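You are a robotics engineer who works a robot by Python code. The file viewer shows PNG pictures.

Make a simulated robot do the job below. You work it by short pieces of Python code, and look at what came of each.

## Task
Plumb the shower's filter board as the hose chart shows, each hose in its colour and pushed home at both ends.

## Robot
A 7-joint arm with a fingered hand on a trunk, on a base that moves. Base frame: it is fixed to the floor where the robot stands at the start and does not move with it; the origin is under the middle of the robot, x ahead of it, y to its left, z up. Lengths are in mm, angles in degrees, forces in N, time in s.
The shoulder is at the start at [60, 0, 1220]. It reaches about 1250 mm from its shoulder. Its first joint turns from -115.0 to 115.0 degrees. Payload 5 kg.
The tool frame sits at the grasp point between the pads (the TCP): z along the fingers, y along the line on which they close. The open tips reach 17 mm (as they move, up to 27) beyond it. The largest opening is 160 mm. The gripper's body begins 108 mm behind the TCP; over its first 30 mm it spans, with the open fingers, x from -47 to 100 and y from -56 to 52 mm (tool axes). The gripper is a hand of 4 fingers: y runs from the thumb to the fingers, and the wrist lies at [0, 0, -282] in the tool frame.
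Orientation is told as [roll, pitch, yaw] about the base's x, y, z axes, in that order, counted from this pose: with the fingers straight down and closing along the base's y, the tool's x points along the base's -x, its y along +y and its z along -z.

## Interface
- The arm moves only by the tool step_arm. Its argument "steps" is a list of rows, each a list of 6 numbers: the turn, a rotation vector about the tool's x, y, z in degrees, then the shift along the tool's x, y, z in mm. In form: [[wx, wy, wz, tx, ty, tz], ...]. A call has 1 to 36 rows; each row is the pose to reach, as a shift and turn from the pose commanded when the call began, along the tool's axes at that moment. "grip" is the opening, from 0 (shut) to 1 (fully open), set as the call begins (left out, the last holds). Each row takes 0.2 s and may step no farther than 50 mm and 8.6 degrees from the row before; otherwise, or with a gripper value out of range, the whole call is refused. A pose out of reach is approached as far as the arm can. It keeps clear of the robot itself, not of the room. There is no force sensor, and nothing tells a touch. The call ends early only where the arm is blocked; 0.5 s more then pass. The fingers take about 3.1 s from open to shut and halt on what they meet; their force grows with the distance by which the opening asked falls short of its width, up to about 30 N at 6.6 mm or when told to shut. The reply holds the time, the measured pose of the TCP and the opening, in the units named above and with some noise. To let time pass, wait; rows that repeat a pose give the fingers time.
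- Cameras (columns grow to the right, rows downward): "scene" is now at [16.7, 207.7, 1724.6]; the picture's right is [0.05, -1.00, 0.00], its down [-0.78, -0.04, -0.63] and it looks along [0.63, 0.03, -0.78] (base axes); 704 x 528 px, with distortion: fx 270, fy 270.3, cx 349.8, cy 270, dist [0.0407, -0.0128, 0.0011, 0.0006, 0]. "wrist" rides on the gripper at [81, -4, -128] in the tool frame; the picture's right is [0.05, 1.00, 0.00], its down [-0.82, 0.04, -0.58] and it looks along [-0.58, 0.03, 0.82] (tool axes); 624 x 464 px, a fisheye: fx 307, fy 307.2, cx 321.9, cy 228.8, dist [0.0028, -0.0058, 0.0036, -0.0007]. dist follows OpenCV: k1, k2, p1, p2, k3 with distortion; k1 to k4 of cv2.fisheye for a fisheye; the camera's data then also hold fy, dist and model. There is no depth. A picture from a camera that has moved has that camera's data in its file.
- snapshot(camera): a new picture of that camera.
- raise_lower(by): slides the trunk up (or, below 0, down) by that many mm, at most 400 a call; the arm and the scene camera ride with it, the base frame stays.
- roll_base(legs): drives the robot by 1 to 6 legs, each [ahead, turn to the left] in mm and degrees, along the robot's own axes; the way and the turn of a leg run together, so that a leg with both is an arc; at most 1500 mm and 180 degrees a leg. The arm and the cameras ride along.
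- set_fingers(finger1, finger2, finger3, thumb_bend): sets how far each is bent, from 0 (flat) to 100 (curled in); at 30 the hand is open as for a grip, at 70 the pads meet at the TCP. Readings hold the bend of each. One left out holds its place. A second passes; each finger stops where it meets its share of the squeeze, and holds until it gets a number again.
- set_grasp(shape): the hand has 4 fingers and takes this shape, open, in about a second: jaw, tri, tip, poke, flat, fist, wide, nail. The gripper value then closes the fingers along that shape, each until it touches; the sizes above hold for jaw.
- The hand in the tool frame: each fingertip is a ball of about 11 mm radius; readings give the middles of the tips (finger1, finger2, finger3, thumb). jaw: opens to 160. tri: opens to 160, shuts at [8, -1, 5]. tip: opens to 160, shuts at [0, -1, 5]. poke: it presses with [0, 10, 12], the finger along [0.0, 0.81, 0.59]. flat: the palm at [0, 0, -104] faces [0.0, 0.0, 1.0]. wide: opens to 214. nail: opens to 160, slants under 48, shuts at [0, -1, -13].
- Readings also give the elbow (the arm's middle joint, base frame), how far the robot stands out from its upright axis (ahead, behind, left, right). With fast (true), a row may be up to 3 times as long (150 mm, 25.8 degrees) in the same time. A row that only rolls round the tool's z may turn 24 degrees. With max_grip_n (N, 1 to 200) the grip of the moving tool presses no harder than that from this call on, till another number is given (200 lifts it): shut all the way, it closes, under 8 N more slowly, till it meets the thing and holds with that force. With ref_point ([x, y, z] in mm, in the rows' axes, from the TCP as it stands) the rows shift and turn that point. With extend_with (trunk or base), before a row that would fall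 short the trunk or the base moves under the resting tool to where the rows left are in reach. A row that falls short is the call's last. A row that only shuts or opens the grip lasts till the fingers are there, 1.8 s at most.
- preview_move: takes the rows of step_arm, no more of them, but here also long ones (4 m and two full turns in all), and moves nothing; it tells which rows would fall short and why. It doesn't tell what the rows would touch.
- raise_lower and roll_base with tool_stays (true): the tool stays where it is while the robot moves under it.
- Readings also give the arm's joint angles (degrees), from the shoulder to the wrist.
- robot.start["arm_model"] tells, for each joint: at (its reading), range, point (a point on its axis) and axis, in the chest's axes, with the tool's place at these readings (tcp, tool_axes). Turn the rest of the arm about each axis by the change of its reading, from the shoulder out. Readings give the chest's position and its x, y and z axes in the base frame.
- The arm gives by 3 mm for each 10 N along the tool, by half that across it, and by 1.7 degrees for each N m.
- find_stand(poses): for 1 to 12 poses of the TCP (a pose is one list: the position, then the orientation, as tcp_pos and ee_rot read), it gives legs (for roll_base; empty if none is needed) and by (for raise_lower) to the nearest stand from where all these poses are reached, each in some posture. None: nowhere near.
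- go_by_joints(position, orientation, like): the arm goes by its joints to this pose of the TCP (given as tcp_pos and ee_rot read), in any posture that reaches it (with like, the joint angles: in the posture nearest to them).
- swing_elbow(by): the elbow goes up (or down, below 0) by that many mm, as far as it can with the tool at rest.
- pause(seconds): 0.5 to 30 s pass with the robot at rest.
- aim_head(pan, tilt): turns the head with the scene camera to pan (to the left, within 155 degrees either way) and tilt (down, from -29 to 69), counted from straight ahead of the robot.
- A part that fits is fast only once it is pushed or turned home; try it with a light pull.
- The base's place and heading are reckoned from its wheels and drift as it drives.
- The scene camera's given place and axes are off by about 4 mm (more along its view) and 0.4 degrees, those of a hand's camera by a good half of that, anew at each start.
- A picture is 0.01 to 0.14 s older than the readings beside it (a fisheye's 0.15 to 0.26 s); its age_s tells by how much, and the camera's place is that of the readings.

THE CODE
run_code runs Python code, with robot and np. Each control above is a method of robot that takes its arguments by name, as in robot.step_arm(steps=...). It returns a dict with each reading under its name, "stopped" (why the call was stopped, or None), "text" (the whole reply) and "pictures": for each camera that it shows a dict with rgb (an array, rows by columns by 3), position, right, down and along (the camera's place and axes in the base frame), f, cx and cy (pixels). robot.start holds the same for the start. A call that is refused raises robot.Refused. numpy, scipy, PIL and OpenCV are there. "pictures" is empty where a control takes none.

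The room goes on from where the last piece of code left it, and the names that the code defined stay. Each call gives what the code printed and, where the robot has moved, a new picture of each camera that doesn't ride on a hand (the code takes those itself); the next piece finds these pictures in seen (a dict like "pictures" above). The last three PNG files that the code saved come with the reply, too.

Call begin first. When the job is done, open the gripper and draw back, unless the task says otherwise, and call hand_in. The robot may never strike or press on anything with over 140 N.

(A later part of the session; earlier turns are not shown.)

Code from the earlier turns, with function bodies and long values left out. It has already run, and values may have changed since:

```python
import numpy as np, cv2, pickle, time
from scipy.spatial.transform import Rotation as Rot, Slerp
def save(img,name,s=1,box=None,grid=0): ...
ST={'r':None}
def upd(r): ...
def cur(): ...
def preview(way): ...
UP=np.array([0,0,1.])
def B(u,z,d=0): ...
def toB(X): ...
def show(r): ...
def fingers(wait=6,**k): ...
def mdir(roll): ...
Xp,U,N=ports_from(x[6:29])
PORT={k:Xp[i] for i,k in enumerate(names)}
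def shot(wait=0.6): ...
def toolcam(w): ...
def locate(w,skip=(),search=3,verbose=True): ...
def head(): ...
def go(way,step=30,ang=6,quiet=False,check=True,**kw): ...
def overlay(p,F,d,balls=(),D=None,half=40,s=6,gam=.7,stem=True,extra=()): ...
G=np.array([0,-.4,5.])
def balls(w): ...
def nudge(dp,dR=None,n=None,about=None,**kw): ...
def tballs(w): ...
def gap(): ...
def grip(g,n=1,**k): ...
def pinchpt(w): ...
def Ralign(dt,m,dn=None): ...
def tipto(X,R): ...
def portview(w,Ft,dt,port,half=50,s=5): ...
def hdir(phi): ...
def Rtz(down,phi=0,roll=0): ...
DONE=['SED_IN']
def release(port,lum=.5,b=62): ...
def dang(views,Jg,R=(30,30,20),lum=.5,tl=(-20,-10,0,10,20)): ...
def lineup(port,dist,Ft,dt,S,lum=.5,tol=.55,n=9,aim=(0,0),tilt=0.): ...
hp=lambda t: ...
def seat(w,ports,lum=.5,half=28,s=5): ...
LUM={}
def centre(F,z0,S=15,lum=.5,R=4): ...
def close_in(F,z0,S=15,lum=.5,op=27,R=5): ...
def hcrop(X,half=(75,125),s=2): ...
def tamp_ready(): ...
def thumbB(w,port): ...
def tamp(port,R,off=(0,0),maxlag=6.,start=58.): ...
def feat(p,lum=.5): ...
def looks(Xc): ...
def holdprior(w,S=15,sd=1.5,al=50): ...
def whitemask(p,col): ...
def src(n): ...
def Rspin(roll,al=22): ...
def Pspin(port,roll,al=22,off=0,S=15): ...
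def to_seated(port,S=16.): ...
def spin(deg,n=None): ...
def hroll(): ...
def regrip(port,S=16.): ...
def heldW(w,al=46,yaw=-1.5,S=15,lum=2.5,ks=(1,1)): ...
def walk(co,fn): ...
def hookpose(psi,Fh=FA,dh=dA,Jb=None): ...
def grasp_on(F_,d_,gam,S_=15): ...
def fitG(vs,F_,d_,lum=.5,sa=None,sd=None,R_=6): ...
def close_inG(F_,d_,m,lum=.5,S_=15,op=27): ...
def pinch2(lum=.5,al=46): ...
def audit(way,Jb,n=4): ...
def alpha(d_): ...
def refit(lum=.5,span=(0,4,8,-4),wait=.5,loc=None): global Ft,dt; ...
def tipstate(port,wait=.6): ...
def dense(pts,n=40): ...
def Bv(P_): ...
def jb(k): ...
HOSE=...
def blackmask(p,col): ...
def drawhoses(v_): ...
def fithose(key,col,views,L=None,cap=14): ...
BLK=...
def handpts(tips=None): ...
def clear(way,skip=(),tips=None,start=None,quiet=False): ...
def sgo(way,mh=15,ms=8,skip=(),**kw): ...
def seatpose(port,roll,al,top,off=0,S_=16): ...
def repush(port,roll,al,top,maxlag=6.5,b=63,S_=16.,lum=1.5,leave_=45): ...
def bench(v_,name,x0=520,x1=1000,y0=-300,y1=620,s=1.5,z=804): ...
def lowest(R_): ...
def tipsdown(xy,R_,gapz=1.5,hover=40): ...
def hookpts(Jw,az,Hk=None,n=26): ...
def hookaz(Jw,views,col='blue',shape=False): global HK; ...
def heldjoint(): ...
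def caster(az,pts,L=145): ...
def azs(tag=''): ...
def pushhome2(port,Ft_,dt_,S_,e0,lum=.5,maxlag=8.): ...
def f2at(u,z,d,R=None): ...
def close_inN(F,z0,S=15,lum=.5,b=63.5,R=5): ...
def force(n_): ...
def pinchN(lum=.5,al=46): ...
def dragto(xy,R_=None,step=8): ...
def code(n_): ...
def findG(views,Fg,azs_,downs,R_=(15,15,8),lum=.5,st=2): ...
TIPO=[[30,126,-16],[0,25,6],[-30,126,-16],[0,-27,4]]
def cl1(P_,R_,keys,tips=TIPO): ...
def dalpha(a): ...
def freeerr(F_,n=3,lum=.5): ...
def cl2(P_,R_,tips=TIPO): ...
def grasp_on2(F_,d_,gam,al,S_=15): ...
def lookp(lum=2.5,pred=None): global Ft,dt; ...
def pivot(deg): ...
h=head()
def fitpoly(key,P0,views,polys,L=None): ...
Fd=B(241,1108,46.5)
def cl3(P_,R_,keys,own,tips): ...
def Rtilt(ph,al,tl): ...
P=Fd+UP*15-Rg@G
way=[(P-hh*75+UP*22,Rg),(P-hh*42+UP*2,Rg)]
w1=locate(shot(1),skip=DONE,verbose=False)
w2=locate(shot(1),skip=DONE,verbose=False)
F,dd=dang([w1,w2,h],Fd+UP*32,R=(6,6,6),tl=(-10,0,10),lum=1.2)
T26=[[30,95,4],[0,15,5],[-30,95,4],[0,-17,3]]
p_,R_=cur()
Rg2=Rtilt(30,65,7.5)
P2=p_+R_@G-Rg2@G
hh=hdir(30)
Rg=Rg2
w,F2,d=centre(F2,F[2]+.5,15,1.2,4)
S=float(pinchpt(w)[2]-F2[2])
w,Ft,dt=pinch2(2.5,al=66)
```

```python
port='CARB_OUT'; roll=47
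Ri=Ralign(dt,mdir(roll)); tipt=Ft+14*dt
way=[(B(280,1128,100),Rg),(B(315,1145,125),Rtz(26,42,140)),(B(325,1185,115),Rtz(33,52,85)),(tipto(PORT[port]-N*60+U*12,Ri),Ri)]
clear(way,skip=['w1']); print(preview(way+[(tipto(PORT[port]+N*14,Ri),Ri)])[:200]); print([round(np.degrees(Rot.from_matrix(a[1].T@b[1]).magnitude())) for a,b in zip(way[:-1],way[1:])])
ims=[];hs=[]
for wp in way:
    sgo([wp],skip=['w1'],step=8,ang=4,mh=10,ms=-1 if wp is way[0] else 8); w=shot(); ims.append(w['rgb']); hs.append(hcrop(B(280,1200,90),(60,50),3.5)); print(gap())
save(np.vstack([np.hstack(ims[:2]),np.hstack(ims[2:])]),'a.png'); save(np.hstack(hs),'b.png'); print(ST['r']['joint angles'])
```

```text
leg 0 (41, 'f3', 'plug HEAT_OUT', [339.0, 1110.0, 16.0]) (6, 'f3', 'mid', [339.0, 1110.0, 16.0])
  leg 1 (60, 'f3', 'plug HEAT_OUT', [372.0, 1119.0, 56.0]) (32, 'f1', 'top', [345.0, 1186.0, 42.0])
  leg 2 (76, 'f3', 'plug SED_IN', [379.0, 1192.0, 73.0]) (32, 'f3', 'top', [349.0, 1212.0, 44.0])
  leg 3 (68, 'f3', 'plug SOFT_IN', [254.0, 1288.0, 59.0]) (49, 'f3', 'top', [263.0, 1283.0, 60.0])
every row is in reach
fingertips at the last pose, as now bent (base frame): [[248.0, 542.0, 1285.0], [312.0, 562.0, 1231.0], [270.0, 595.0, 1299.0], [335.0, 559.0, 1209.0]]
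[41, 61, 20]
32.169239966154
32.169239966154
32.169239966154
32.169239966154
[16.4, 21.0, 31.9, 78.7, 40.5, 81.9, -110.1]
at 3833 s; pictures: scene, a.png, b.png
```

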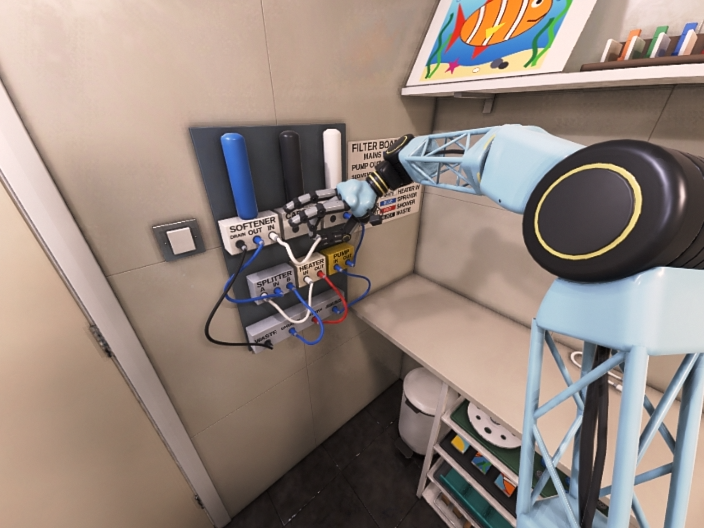

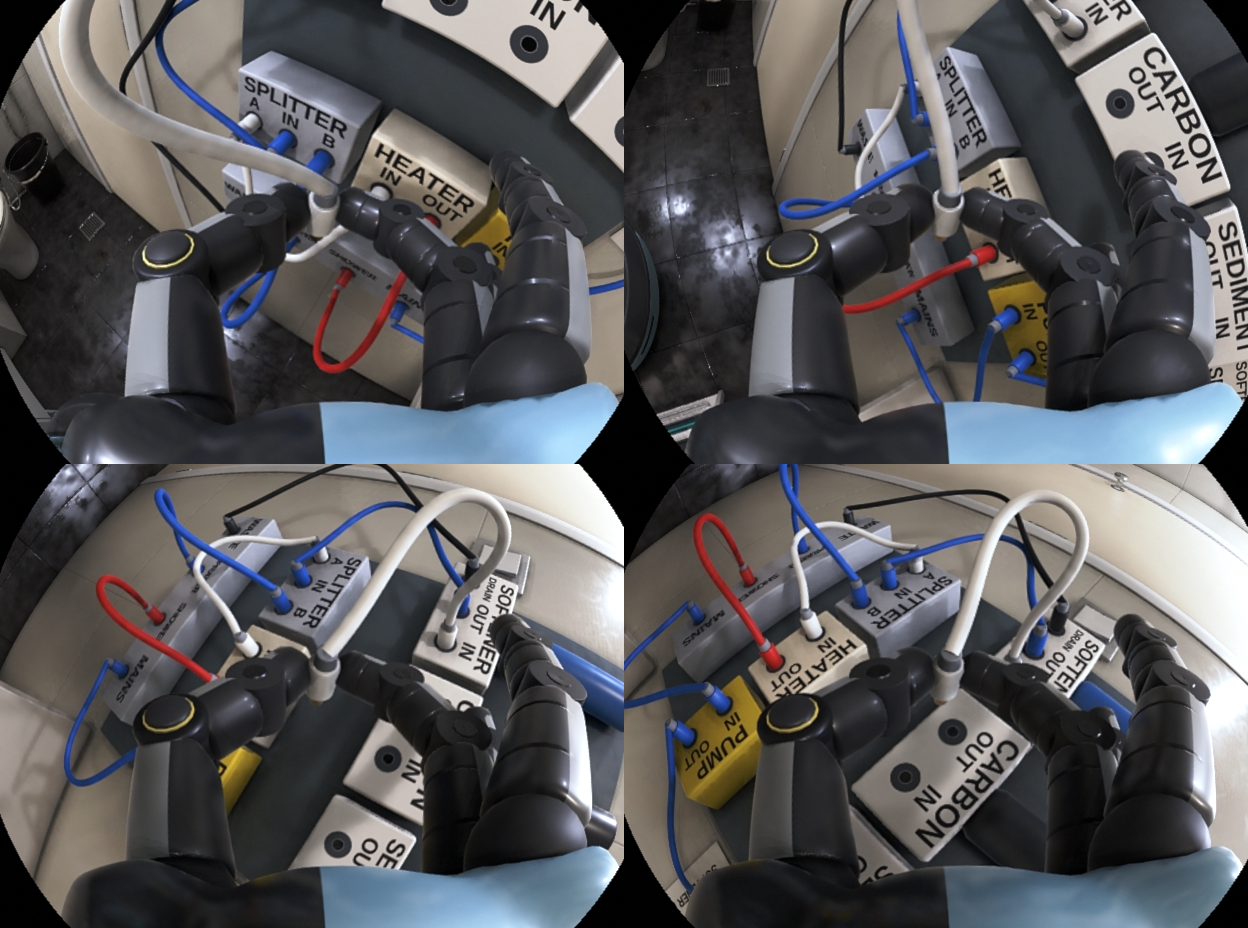

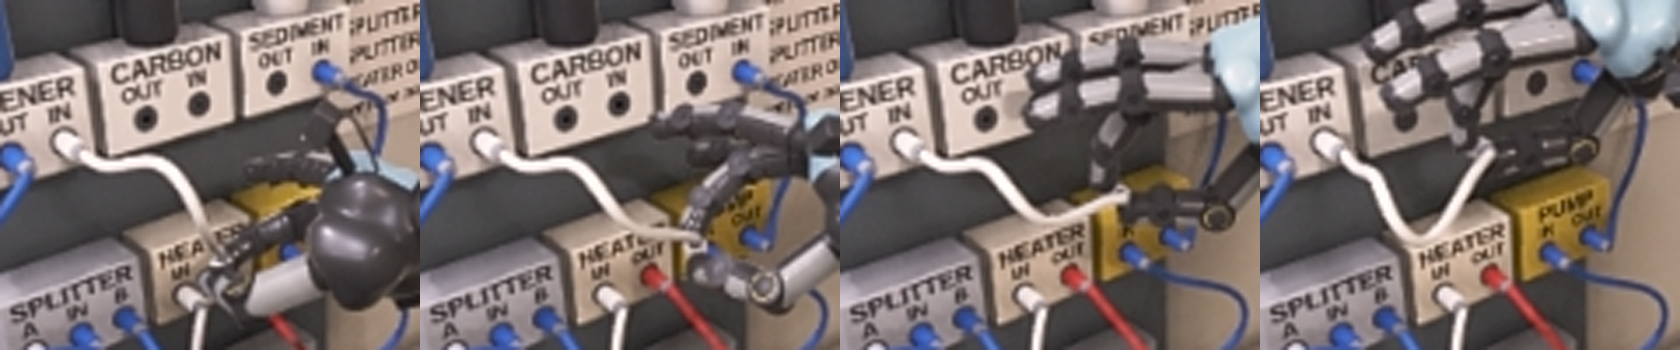

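```python
fingers(finger1=0,finger3=0); fingers(finger1=0,finger3=0); show(ST['r'])
w=shot(); Ft,dt=heldW(w,67,S=S,lum=2.5,ks=(1.2,1,1))
Ri=Ralign(dt,mdir(roll)); tipt=Ft+14*dt
clear([(tipto(PORT[port]-N*20,Ri),Ri),(tipto(PORT[port]+N*14,Ri),Ri)],skip=['w1']); print(toB(tipto(PORT[port]+N*14,Ri)+Ri@np.array(ST['r']['fingertips'][2])))
sgo([(tipto(PORT[port]-N*20,Ri),Ri)],skip=['w1'],step=8,ang=3)
w,Ft,dt,e=lineup(port,12,Ft,dt,S,lum=2.5,tol=1.); im1=portview(w,Ft,dt,port,half=45,s=5)
w,Ft,dt,e=lineup(port,3,Ft,dt,S,lum=2.5,aim=(0.1,.1),tol=.6); print(alpha(dt))
save(np.hstack([im1,portview(w,Ft,dt,port,half=45,s=5)]),'b.png'); save(w['rgb'],'a.png',1.3); save(hcrop(B(280,1270,30),(60,50),6),'c.png')
```

```text
fingers 132.5 [1.0, 69.0, 1.0, 66.0] [[29.8, 124.7, -16.0], [-0.1, 14.0, 5.4], [-30.9, 125.9, -16.3], [-0.3, -18.1, 3.3]]
fit F [-13.46  -2.2    9.54] d [-0.908, -0.089, 0.41] n 47 med px 0.229 {}
   alpha 65.7 yaw -5.1 s -14.3 off [-0.32 -0.22 -0.75] gap 32.2 tip [-26.17  -3.45  15.28]
  leg 0 (43, 'f2', 'plug SOFT_IN', [267.0, 1229.0, 49.0]) (34, 'thumb', 'top', [291.0, 1208.0, 47.0])
  leg 1 (39, 'f2', 'plug SOFT_IN', [267.0, 1229.0, 24.0]) (0, 'thumb', 'top', [291.0, 1208.0, 13.0])
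[ 209.06 1331.74    6.16]
  tip [-0.01  0.21 19.66] ang [-0.63  0.26] ports 1.5 gap 32.2
  tip [-0.13  0.16 12.67] ang [-0.19  0.16] ports 0.5 gap 32.2
  tip [-0.17  0.2  12.65] ang [-0.18  0.22] ports 0.5 gap 32.2
  tip [0.31 0.03 1.77] ang [-0.1  0.5] ports 0.5 gap 32.2
66.07750120393293
at 3843 s; pictures: scene, b.png, a.png, c.png
```

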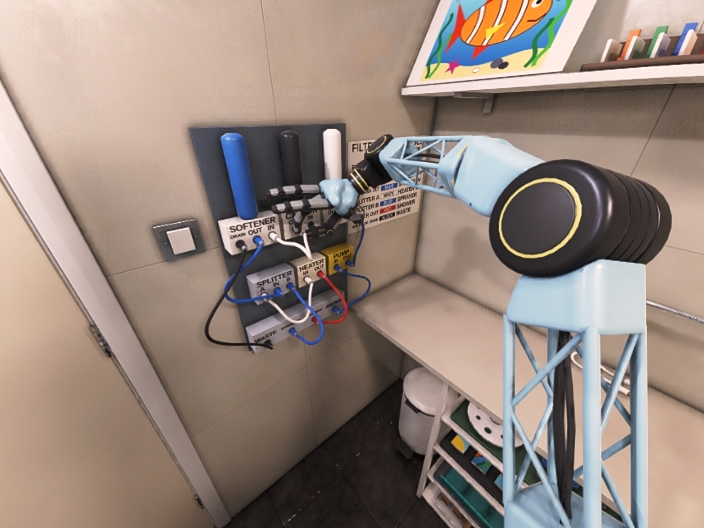

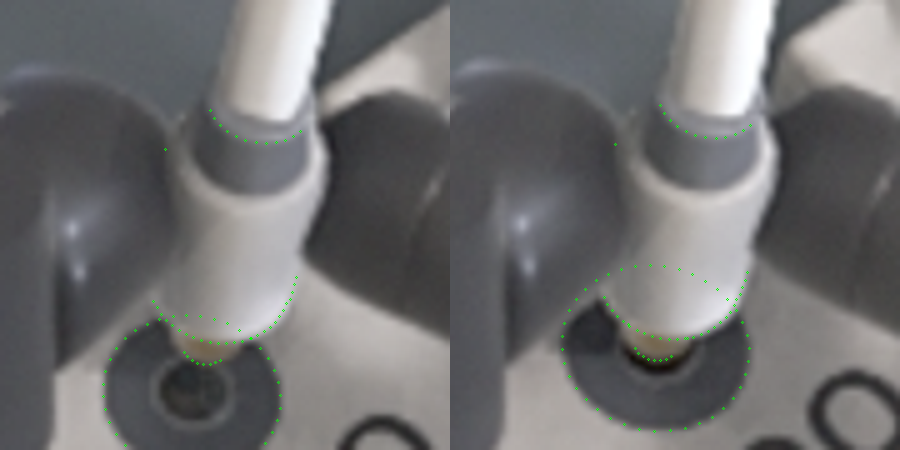

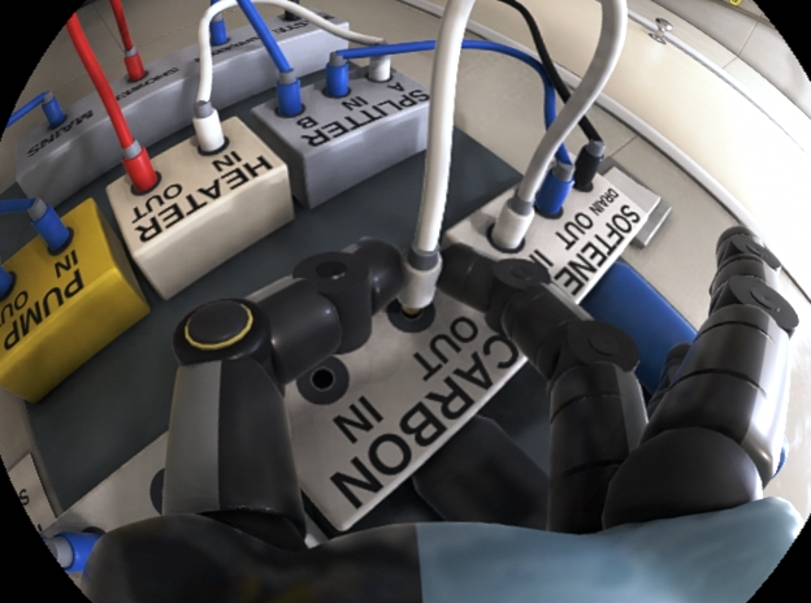

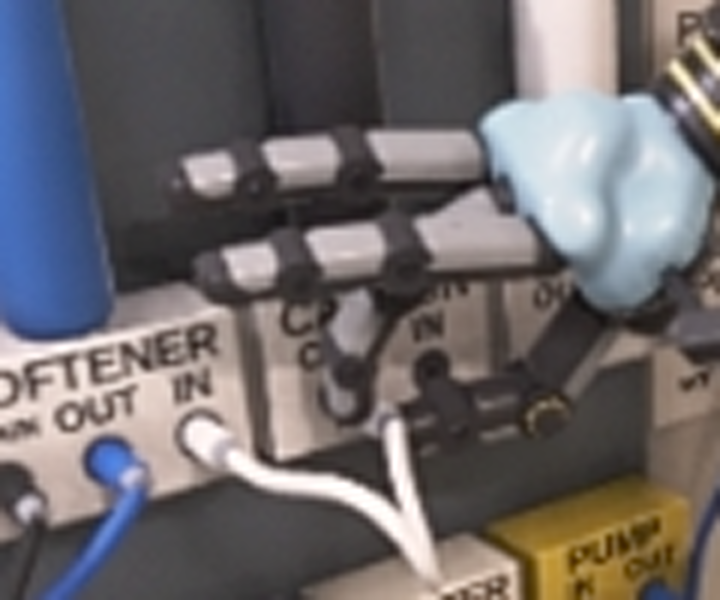

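```python
ok,w,Ft,dt,lag=pushhome2(port,Ft,dt,S,e[2],2.5); print(ok,lag); save(w['rgb'],'b.png',1.3)
```

```text
cmd 3.0 lag -0.6 hand [ 0.2   1.09 -1.87] seen [-0.13  0.98 -1.82] ang [-0.44  0.28] gap 32.2 np None
  cmd 6.0 lag 0.9 hand [ 1.59  1.74 -3.3 ] seen [ 1.17  1.68 -3.31] ang [-0.61  0.48] gap 32.2 np None
  cmd 9.0 lag 0.5 hand [ 0.27  1.76 -6.71] seen [ 0.29  1.33 -6.77] ang [ 0.16 -0.25] gap 32.2 np None
  cmd 12.0 lag 2.1 hand [ 1.64  1.72 -8.16] seen [ 1.65  1.45 -8.17] ang [ 0.19 -0.11] gap 32.2 np None
  cmd 14.2 lag 2.7 hand [ 1.66  0.4  -9.74] seen [ 1.37 -0.08 -9.78] ang [-0.27 -0.42] gap 32.2 np None
  cmd 16.4 lag 4.3 hand [  1.15   2.35 -10.29] seen [  0.71   1.72 -10.34] ang [-0.43 -0.61] gap 32.2 np None
  cmd 18.6 lag 2.5 hand [  1.32   1.5  -14.35] seen [  1.04   1.05 -14.45] ang [-0.17 -0.19] gap 32.2 np None
  cmd 20.8 lag 4.8 hand [  1.1    2.34 -14.22] seen [  0.73   2.04 -14.25] ang [-0.01  0.2 ] gap 32.2 np None
  cmd 23.0 lag 6.8 hand [  1.19   2.27 -14.42] seen [  0.7    2.05 -14.41] ang [-0.03  0.36] gap 32.2 np None
  cmd 25.2 lag 8.2 hand [  1.1    0.74 -15.27] seen [  0.5    0.38 -15.01] ang [-0.08  0.1 ] gap 32.8 np None
  cmd 15.2 lag -0.3 hand [  0.24   1.55 -13.73] seen [  0.45   1.37 -13.7 ] ang [0.48 0.41] gap 32.1 np None
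  pull test: fast 1.54
  cmd 21.5 lag 4.0 hand [  0.69   1.86 -15.72] seen [  0.42   1.44 -15.64] ang [0.1 0.4] gap 32.1 np None
True 4.004876191246144
at 3857 s; pictures: scene, a.png, b.png
```

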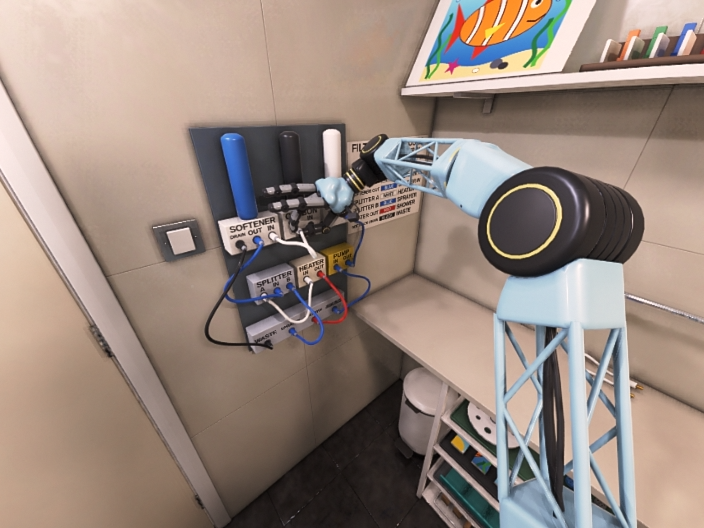

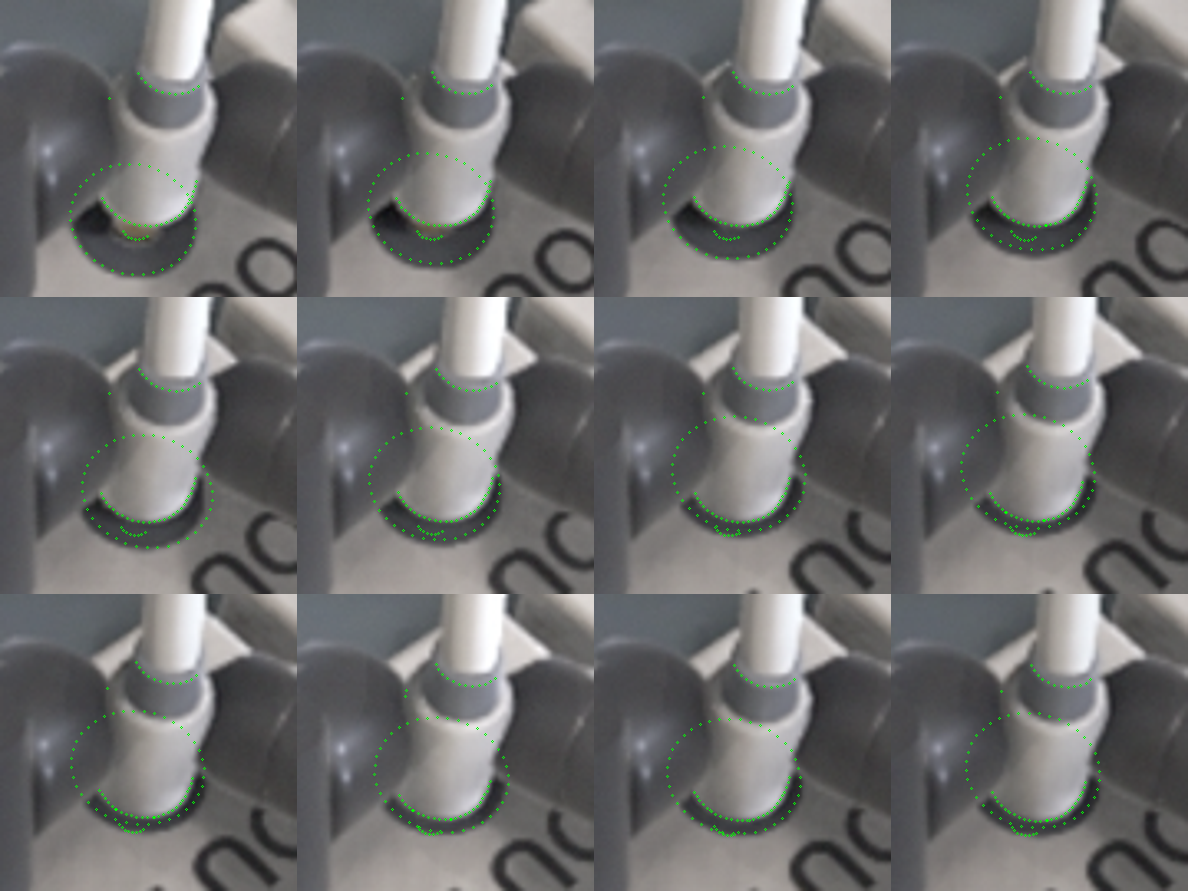

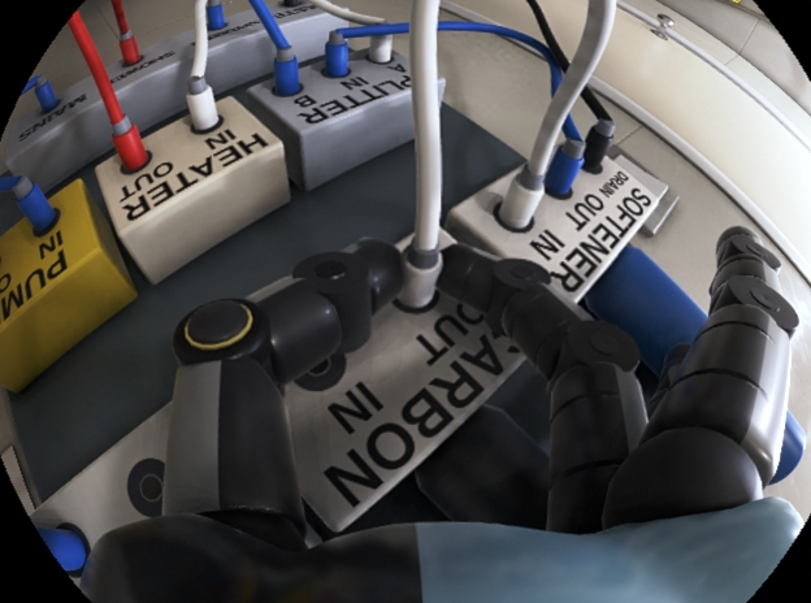

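```python
im=release('CARB_OUT',1.5,b=63)
nudge(mdir(47)*14-N*6,n=3)
w=locate(shot(),skip=DONE,verbose=False)
save(np.hstack([cv2.resize(im,(464,464)),w['rgb']]),'a.png')
print(toB(cur()[0]))
```

```text
seated front face [ 0.19  0.02 -3.37] ang [1.33 1.73]
[ 289.87 1233.6    19.77]
at 3861 s; pictures: scene, a.png
```

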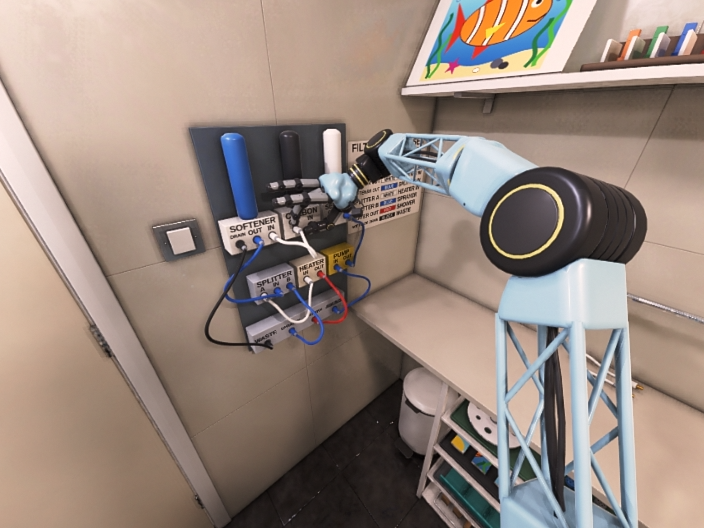

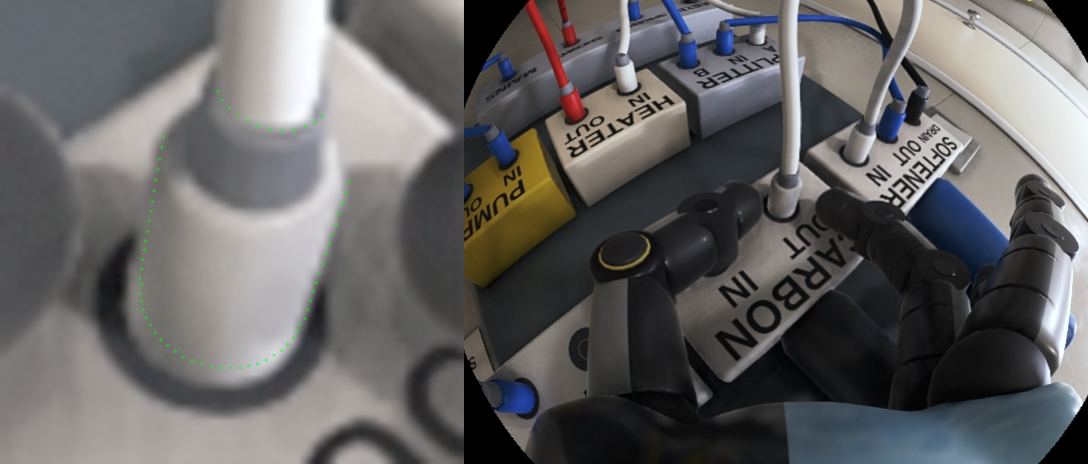

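```python
nudge(mdir(47)*14-N*10,n=3)
nudge(-cur()[1][:,2]*25,n=3)
w=locate(shot(1),skip=DONE,verbose=False)
im=seat(w,['CARB_OUT','SOFT_IN','SED_IN'],lum=1.5)
save(im,'a.png'); save(w['rgb'],'b.png')
print(toB(cur()[0]),LUM)
```

```text
CARB_OUT front face [ 0.1 -0.1 -2.8] ang [3.7 3.9] view angle 40
SOFT_IN front face [ 0.1 -0.1 -2. ] ang [5.  3.4] view angle 51
SED_IN front face [ 0.5  0.5 -0.2] ang [-0.7  0.5] view angle 34
[ 318.32 1256.5    39.27] {'DRAIN': 1, 'WASTE': 1, 'SPL_A': 1.5, 'HEAT_IN': 1.5, 'SED_OUT': 1.5, 'CARB_IN': 1.5, 'CARB_OUT': 1.5, 'SOFT_IN': 1.5}
at 3864 s; pictures: scene, a.png, b.png
```

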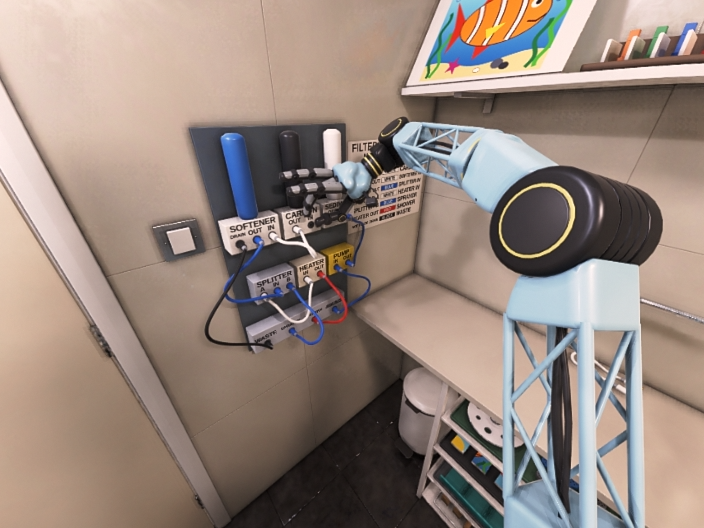

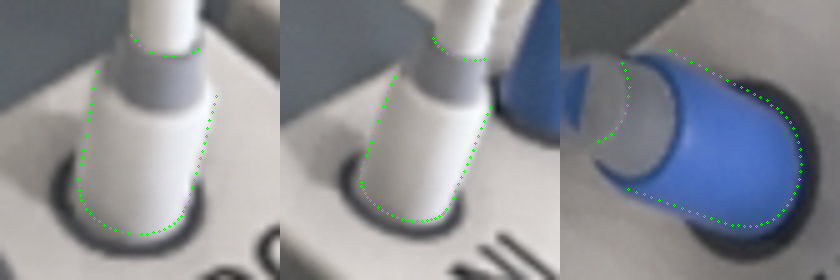

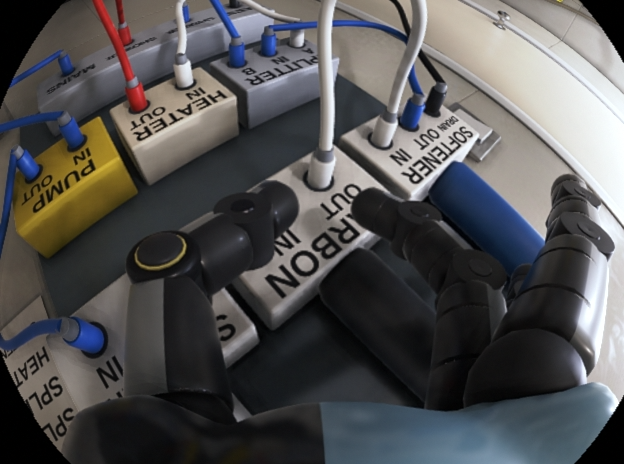

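```python
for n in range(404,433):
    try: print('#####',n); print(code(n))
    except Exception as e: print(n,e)
print({k:(np.array(v).shape) for k,v in HOSE.items()})
```

```text
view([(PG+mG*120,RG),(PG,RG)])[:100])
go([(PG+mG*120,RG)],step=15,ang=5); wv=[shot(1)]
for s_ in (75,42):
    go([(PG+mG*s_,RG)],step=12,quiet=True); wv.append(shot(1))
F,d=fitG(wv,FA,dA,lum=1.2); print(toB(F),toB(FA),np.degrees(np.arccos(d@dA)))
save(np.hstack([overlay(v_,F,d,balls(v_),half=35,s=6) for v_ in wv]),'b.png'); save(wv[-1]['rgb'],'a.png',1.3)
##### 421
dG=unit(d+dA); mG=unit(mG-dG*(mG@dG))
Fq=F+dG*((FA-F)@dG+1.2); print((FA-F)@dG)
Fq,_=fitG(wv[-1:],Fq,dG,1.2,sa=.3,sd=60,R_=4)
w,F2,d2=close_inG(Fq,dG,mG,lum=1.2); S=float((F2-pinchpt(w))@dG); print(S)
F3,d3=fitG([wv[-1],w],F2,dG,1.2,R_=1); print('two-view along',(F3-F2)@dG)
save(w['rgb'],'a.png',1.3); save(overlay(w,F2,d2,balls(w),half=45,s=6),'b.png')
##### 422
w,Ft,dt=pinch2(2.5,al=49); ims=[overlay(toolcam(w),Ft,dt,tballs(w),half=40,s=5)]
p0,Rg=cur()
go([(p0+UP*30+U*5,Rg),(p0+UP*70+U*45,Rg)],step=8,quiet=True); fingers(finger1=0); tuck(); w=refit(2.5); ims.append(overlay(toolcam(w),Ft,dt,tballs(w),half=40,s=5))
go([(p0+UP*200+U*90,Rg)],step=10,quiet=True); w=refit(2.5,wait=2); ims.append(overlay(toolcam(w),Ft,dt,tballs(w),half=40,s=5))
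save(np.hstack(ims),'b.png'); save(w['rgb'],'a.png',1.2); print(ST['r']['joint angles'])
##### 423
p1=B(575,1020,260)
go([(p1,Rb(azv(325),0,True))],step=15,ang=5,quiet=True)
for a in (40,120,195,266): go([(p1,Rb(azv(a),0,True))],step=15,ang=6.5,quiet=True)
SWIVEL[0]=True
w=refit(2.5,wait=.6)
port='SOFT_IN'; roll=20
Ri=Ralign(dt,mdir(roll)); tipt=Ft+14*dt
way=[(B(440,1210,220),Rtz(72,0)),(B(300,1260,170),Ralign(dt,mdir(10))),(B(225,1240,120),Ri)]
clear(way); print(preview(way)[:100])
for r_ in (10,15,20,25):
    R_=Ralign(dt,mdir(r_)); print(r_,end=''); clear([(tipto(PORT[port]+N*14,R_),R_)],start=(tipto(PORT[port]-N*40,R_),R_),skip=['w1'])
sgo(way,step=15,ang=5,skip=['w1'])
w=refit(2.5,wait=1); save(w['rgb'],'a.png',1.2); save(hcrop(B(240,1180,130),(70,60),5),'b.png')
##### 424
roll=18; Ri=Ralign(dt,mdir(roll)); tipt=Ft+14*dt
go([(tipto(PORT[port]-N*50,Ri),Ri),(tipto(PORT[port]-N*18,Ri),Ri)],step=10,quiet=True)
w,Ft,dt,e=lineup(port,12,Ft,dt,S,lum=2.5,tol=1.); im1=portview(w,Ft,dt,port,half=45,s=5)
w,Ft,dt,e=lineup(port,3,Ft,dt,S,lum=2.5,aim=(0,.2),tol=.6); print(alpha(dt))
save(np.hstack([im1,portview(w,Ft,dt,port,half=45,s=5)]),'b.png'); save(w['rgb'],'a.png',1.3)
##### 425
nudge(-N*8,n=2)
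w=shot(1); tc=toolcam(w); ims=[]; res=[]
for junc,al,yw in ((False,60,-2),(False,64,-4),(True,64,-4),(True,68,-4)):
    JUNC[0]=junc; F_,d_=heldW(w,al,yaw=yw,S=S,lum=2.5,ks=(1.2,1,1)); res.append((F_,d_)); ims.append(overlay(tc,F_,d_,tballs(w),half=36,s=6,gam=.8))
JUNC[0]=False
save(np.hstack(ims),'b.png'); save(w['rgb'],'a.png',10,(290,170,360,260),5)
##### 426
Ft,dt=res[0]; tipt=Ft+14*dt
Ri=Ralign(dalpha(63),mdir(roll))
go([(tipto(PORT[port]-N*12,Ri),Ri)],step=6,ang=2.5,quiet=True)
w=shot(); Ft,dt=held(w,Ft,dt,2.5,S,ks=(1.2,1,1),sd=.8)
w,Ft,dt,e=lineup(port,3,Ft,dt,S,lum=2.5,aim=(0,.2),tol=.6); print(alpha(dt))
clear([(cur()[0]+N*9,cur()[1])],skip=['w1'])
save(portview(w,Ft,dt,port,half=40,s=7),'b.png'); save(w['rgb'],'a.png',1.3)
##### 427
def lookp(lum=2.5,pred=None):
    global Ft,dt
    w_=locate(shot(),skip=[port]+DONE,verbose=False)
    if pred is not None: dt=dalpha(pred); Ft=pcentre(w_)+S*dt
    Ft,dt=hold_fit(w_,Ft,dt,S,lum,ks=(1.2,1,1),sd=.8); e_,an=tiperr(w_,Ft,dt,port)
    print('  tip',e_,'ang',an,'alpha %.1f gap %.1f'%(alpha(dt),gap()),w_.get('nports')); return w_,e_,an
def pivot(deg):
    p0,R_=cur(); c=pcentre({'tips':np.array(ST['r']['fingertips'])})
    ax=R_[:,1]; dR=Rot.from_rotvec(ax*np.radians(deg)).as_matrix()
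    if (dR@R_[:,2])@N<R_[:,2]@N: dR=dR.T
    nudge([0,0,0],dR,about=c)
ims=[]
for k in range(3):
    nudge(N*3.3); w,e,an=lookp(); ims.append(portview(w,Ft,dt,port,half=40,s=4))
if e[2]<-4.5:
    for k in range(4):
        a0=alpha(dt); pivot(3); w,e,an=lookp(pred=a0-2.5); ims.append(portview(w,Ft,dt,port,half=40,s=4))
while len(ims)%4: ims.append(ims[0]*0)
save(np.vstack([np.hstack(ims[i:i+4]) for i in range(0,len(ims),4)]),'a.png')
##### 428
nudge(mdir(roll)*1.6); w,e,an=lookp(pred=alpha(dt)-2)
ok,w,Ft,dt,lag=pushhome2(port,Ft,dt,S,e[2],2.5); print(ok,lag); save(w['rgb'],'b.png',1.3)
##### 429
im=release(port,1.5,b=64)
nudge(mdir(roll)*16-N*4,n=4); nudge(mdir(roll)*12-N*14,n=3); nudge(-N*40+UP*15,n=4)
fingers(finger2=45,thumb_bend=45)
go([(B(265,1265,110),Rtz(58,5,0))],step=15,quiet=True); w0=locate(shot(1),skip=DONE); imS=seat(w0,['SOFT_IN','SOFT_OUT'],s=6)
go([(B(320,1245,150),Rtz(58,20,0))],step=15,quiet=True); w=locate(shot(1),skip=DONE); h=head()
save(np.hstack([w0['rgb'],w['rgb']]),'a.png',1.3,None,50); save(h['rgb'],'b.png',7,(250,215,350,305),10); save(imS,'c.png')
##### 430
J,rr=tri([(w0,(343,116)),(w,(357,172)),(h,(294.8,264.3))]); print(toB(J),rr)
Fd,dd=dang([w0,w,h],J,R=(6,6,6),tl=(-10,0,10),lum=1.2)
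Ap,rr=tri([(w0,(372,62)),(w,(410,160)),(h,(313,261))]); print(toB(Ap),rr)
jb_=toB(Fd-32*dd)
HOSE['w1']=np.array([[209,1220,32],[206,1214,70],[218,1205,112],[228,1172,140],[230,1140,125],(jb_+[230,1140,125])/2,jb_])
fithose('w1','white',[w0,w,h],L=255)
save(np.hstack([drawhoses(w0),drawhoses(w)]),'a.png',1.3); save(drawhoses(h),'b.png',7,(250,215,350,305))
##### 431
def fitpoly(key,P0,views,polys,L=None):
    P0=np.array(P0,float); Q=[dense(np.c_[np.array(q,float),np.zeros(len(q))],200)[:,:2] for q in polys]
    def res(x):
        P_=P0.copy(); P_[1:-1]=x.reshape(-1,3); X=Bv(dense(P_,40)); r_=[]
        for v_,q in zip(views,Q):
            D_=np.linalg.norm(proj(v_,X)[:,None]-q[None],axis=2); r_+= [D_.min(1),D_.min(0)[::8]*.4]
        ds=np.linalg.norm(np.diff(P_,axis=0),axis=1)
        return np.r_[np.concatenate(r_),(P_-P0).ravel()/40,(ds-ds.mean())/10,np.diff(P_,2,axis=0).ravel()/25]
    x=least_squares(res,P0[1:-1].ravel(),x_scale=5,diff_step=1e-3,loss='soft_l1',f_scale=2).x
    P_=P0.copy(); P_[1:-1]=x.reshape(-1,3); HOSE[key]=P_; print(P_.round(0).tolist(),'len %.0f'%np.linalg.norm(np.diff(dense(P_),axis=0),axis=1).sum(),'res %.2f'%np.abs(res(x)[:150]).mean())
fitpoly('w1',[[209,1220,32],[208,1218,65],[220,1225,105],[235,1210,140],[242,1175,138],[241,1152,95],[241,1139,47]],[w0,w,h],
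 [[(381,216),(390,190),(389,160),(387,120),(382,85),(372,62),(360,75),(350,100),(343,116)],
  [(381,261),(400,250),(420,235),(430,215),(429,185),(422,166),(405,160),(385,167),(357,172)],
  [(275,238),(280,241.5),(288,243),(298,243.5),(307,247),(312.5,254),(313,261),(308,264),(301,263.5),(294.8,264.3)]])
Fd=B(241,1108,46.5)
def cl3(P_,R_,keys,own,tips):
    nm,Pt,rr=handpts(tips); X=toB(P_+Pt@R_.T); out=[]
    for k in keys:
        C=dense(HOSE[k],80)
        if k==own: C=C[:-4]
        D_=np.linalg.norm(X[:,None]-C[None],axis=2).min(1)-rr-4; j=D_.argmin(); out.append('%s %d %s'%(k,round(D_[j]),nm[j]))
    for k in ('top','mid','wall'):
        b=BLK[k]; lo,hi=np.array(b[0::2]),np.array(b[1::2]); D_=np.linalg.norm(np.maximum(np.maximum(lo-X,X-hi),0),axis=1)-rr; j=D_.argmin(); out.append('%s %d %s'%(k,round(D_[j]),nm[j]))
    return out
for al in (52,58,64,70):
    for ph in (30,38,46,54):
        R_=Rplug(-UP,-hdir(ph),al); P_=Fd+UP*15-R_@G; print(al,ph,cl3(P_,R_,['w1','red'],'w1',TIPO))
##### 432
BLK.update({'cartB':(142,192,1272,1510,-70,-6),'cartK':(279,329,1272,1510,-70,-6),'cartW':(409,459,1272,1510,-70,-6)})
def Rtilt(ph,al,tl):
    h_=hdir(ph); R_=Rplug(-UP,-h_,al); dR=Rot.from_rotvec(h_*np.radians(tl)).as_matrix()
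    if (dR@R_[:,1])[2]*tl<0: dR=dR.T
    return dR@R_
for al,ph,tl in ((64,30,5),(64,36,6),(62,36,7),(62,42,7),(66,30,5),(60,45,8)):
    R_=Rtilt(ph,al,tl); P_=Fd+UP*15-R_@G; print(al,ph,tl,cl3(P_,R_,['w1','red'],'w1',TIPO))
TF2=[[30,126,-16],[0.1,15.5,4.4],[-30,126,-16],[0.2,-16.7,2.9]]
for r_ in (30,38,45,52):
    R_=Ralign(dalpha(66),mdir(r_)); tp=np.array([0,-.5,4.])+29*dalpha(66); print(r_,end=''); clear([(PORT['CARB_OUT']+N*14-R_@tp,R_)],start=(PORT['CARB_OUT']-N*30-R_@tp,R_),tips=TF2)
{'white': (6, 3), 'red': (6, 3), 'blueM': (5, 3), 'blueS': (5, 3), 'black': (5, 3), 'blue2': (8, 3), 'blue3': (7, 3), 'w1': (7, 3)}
at 3864 s; pictures: none, as the robot has not moved
```

```python
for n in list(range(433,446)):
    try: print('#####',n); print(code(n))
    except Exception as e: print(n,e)
print(BLK); print(HOSE['w1'].round(0)); print(HOSE['blueS'].round(0))
```

```text
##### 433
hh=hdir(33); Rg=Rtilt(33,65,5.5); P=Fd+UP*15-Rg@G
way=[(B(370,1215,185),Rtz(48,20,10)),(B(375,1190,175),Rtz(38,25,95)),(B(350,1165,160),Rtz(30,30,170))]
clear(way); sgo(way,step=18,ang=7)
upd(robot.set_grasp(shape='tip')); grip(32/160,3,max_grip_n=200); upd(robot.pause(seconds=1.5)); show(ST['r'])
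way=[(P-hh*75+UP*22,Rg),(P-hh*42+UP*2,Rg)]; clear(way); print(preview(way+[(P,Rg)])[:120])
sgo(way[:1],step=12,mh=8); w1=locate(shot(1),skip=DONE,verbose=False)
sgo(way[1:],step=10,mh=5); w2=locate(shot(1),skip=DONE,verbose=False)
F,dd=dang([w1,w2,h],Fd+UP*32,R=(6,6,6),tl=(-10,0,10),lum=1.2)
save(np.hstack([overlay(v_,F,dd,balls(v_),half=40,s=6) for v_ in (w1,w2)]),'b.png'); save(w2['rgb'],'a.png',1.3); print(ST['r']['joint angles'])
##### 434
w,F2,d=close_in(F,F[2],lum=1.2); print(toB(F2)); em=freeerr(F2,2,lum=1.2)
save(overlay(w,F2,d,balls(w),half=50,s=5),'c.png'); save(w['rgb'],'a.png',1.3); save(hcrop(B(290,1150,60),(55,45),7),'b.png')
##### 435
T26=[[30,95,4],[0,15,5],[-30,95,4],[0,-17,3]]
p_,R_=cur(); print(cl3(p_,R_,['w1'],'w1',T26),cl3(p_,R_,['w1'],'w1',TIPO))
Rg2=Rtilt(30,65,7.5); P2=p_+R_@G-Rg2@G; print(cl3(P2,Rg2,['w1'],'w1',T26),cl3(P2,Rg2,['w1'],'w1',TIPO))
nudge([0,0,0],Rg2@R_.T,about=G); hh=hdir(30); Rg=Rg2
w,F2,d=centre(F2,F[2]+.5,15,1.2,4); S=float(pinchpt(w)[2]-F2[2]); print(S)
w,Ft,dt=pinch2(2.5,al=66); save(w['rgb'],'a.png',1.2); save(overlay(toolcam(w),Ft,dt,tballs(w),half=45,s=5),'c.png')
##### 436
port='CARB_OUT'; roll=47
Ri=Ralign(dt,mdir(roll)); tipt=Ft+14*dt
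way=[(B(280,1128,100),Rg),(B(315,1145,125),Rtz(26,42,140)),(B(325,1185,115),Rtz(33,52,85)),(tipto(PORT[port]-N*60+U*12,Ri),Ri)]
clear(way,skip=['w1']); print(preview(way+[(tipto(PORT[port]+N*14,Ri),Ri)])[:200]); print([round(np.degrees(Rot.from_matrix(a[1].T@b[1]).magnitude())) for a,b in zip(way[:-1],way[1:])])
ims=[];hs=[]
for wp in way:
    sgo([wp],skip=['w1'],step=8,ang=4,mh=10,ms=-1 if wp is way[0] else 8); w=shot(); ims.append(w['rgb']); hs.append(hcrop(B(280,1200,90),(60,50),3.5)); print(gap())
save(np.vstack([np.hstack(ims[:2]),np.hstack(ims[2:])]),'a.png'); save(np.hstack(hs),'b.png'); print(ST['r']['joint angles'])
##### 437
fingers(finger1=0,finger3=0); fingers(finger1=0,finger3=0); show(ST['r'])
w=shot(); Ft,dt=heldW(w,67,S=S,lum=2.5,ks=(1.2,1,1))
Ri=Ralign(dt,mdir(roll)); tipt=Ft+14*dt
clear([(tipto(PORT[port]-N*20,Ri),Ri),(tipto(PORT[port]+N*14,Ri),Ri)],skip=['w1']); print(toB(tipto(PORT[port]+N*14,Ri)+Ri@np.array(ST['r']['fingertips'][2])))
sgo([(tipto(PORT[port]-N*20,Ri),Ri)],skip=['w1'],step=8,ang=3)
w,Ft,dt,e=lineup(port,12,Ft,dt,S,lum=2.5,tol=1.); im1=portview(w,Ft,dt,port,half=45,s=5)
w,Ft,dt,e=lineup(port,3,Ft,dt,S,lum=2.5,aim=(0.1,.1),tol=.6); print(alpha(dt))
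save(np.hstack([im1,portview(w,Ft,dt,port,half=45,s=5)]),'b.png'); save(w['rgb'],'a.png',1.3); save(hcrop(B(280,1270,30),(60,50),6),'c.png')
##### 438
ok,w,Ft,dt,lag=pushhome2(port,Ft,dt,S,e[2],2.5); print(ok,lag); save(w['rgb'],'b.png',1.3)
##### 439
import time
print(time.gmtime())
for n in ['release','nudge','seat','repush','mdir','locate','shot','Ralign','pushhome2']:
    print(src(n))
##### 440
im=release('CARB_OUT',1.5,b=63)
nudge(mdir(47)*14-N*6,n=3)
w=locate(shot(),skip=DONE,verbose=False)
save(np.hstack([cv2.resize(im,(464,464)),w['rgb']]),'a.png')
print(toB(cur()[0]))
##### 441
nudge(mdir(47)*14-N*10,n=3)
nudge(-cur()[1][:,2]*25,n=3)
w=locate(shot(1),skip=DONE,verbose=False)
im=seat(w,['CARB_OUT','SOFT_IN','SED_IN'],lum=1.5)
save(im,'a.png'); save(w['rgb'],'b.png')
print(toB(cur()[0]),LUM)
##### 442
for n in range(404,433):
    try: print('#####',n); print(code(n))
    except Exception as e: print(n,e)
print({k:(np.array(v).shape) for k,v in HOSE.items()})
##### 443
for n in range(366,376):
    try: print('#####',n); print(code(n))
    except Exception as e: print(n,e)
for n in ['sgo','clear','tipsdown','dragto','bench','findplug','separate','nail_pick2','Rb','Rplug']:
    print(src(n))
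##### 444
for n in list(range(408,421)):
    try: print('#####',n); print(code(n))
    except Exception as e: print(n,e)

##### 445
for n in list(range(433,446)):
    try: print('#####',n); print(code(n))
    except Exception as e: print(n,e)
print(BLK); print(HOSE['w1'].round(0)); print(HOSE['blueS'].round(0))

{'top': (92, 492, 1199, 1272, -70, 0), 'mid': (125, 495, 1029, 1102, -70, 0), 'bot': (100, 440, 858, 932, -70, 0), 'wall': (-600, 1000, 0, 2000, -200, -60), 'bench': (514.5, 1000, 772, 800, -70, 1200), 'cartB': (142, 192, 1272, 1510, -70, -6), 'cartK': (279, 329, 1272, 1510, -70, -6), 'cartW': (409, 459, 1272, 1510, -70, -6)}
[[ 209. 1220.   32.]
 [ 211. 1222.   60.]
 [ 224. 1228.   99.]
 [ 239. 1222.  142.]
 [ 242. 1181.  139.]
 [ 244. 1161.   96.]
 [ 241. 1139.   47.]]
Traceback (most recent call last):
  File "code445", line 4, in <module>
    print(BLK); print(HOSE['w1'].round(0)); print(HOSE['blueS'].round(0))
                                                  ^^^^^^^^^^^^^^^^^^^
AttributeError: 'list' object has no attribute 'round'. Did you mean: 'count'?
at 3864 s; pictures: none, as the robot has not moved
```

```python
fingers(finger2=45,thumb_bend=45)
wA=locate(shot(1),skip=DONE,verbose=False)
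p_,R_=cur()
way=[(B(365,1280,95),R_),(B(390,1260,160),Rtz(48,25,20)),(B(400,1220,200),Rtz(55,10,0))]
clear(way,skip=['w1'])
go(way[:1],step=12,quiet=True); wB=locate(shot(1),skip=DONE,verbose=False)
go(way[1:2],step=15,quiet=True); wC=locate(shot(1),skip=DONE,verbose=False)
go(way[2:],step=15,quiet=True); wD=locate(shot(1),skip=DONE,verbose=False); h=head()
save(np.vstack([np.hstack([wA['rgb'],wB['rgb']]),np.hstack([wC['rgb'],wD['rgb']])]),'a.png',1.2,None,50); save(h['rgb'],'b.png',7,(250,215,350,305),10)
print(HOSE['blueS'])
```

```text
leg 0 (43, 'thumb', 'plug SED_IN', [405.0, 1230.0, 60.0]) (26, 'thumb', 'top', [366.0, 1212.0, 39.0])
  leg 1 (56, 'thumb', 'blueS', [437.0, 1233.0, 100.0]) (81, 'thumb', 'top', [413.0, 1233.0, 94.0])
  leg 2 (106, 'thumb', 'blueS', [452.0, 1238.0, 154.0]) (141, 'thumb', 'top', [452.0, 1238.0, 154.0])
[array([ 463.65, 1049.68,   32.  ]), (520, 1080, -20), (560, 1135, -55), (520, 1190, -20), array([ 458.57, 1219.82,   32.  ])]
at 3874 s; pictures: scene, a.png, b.png
```

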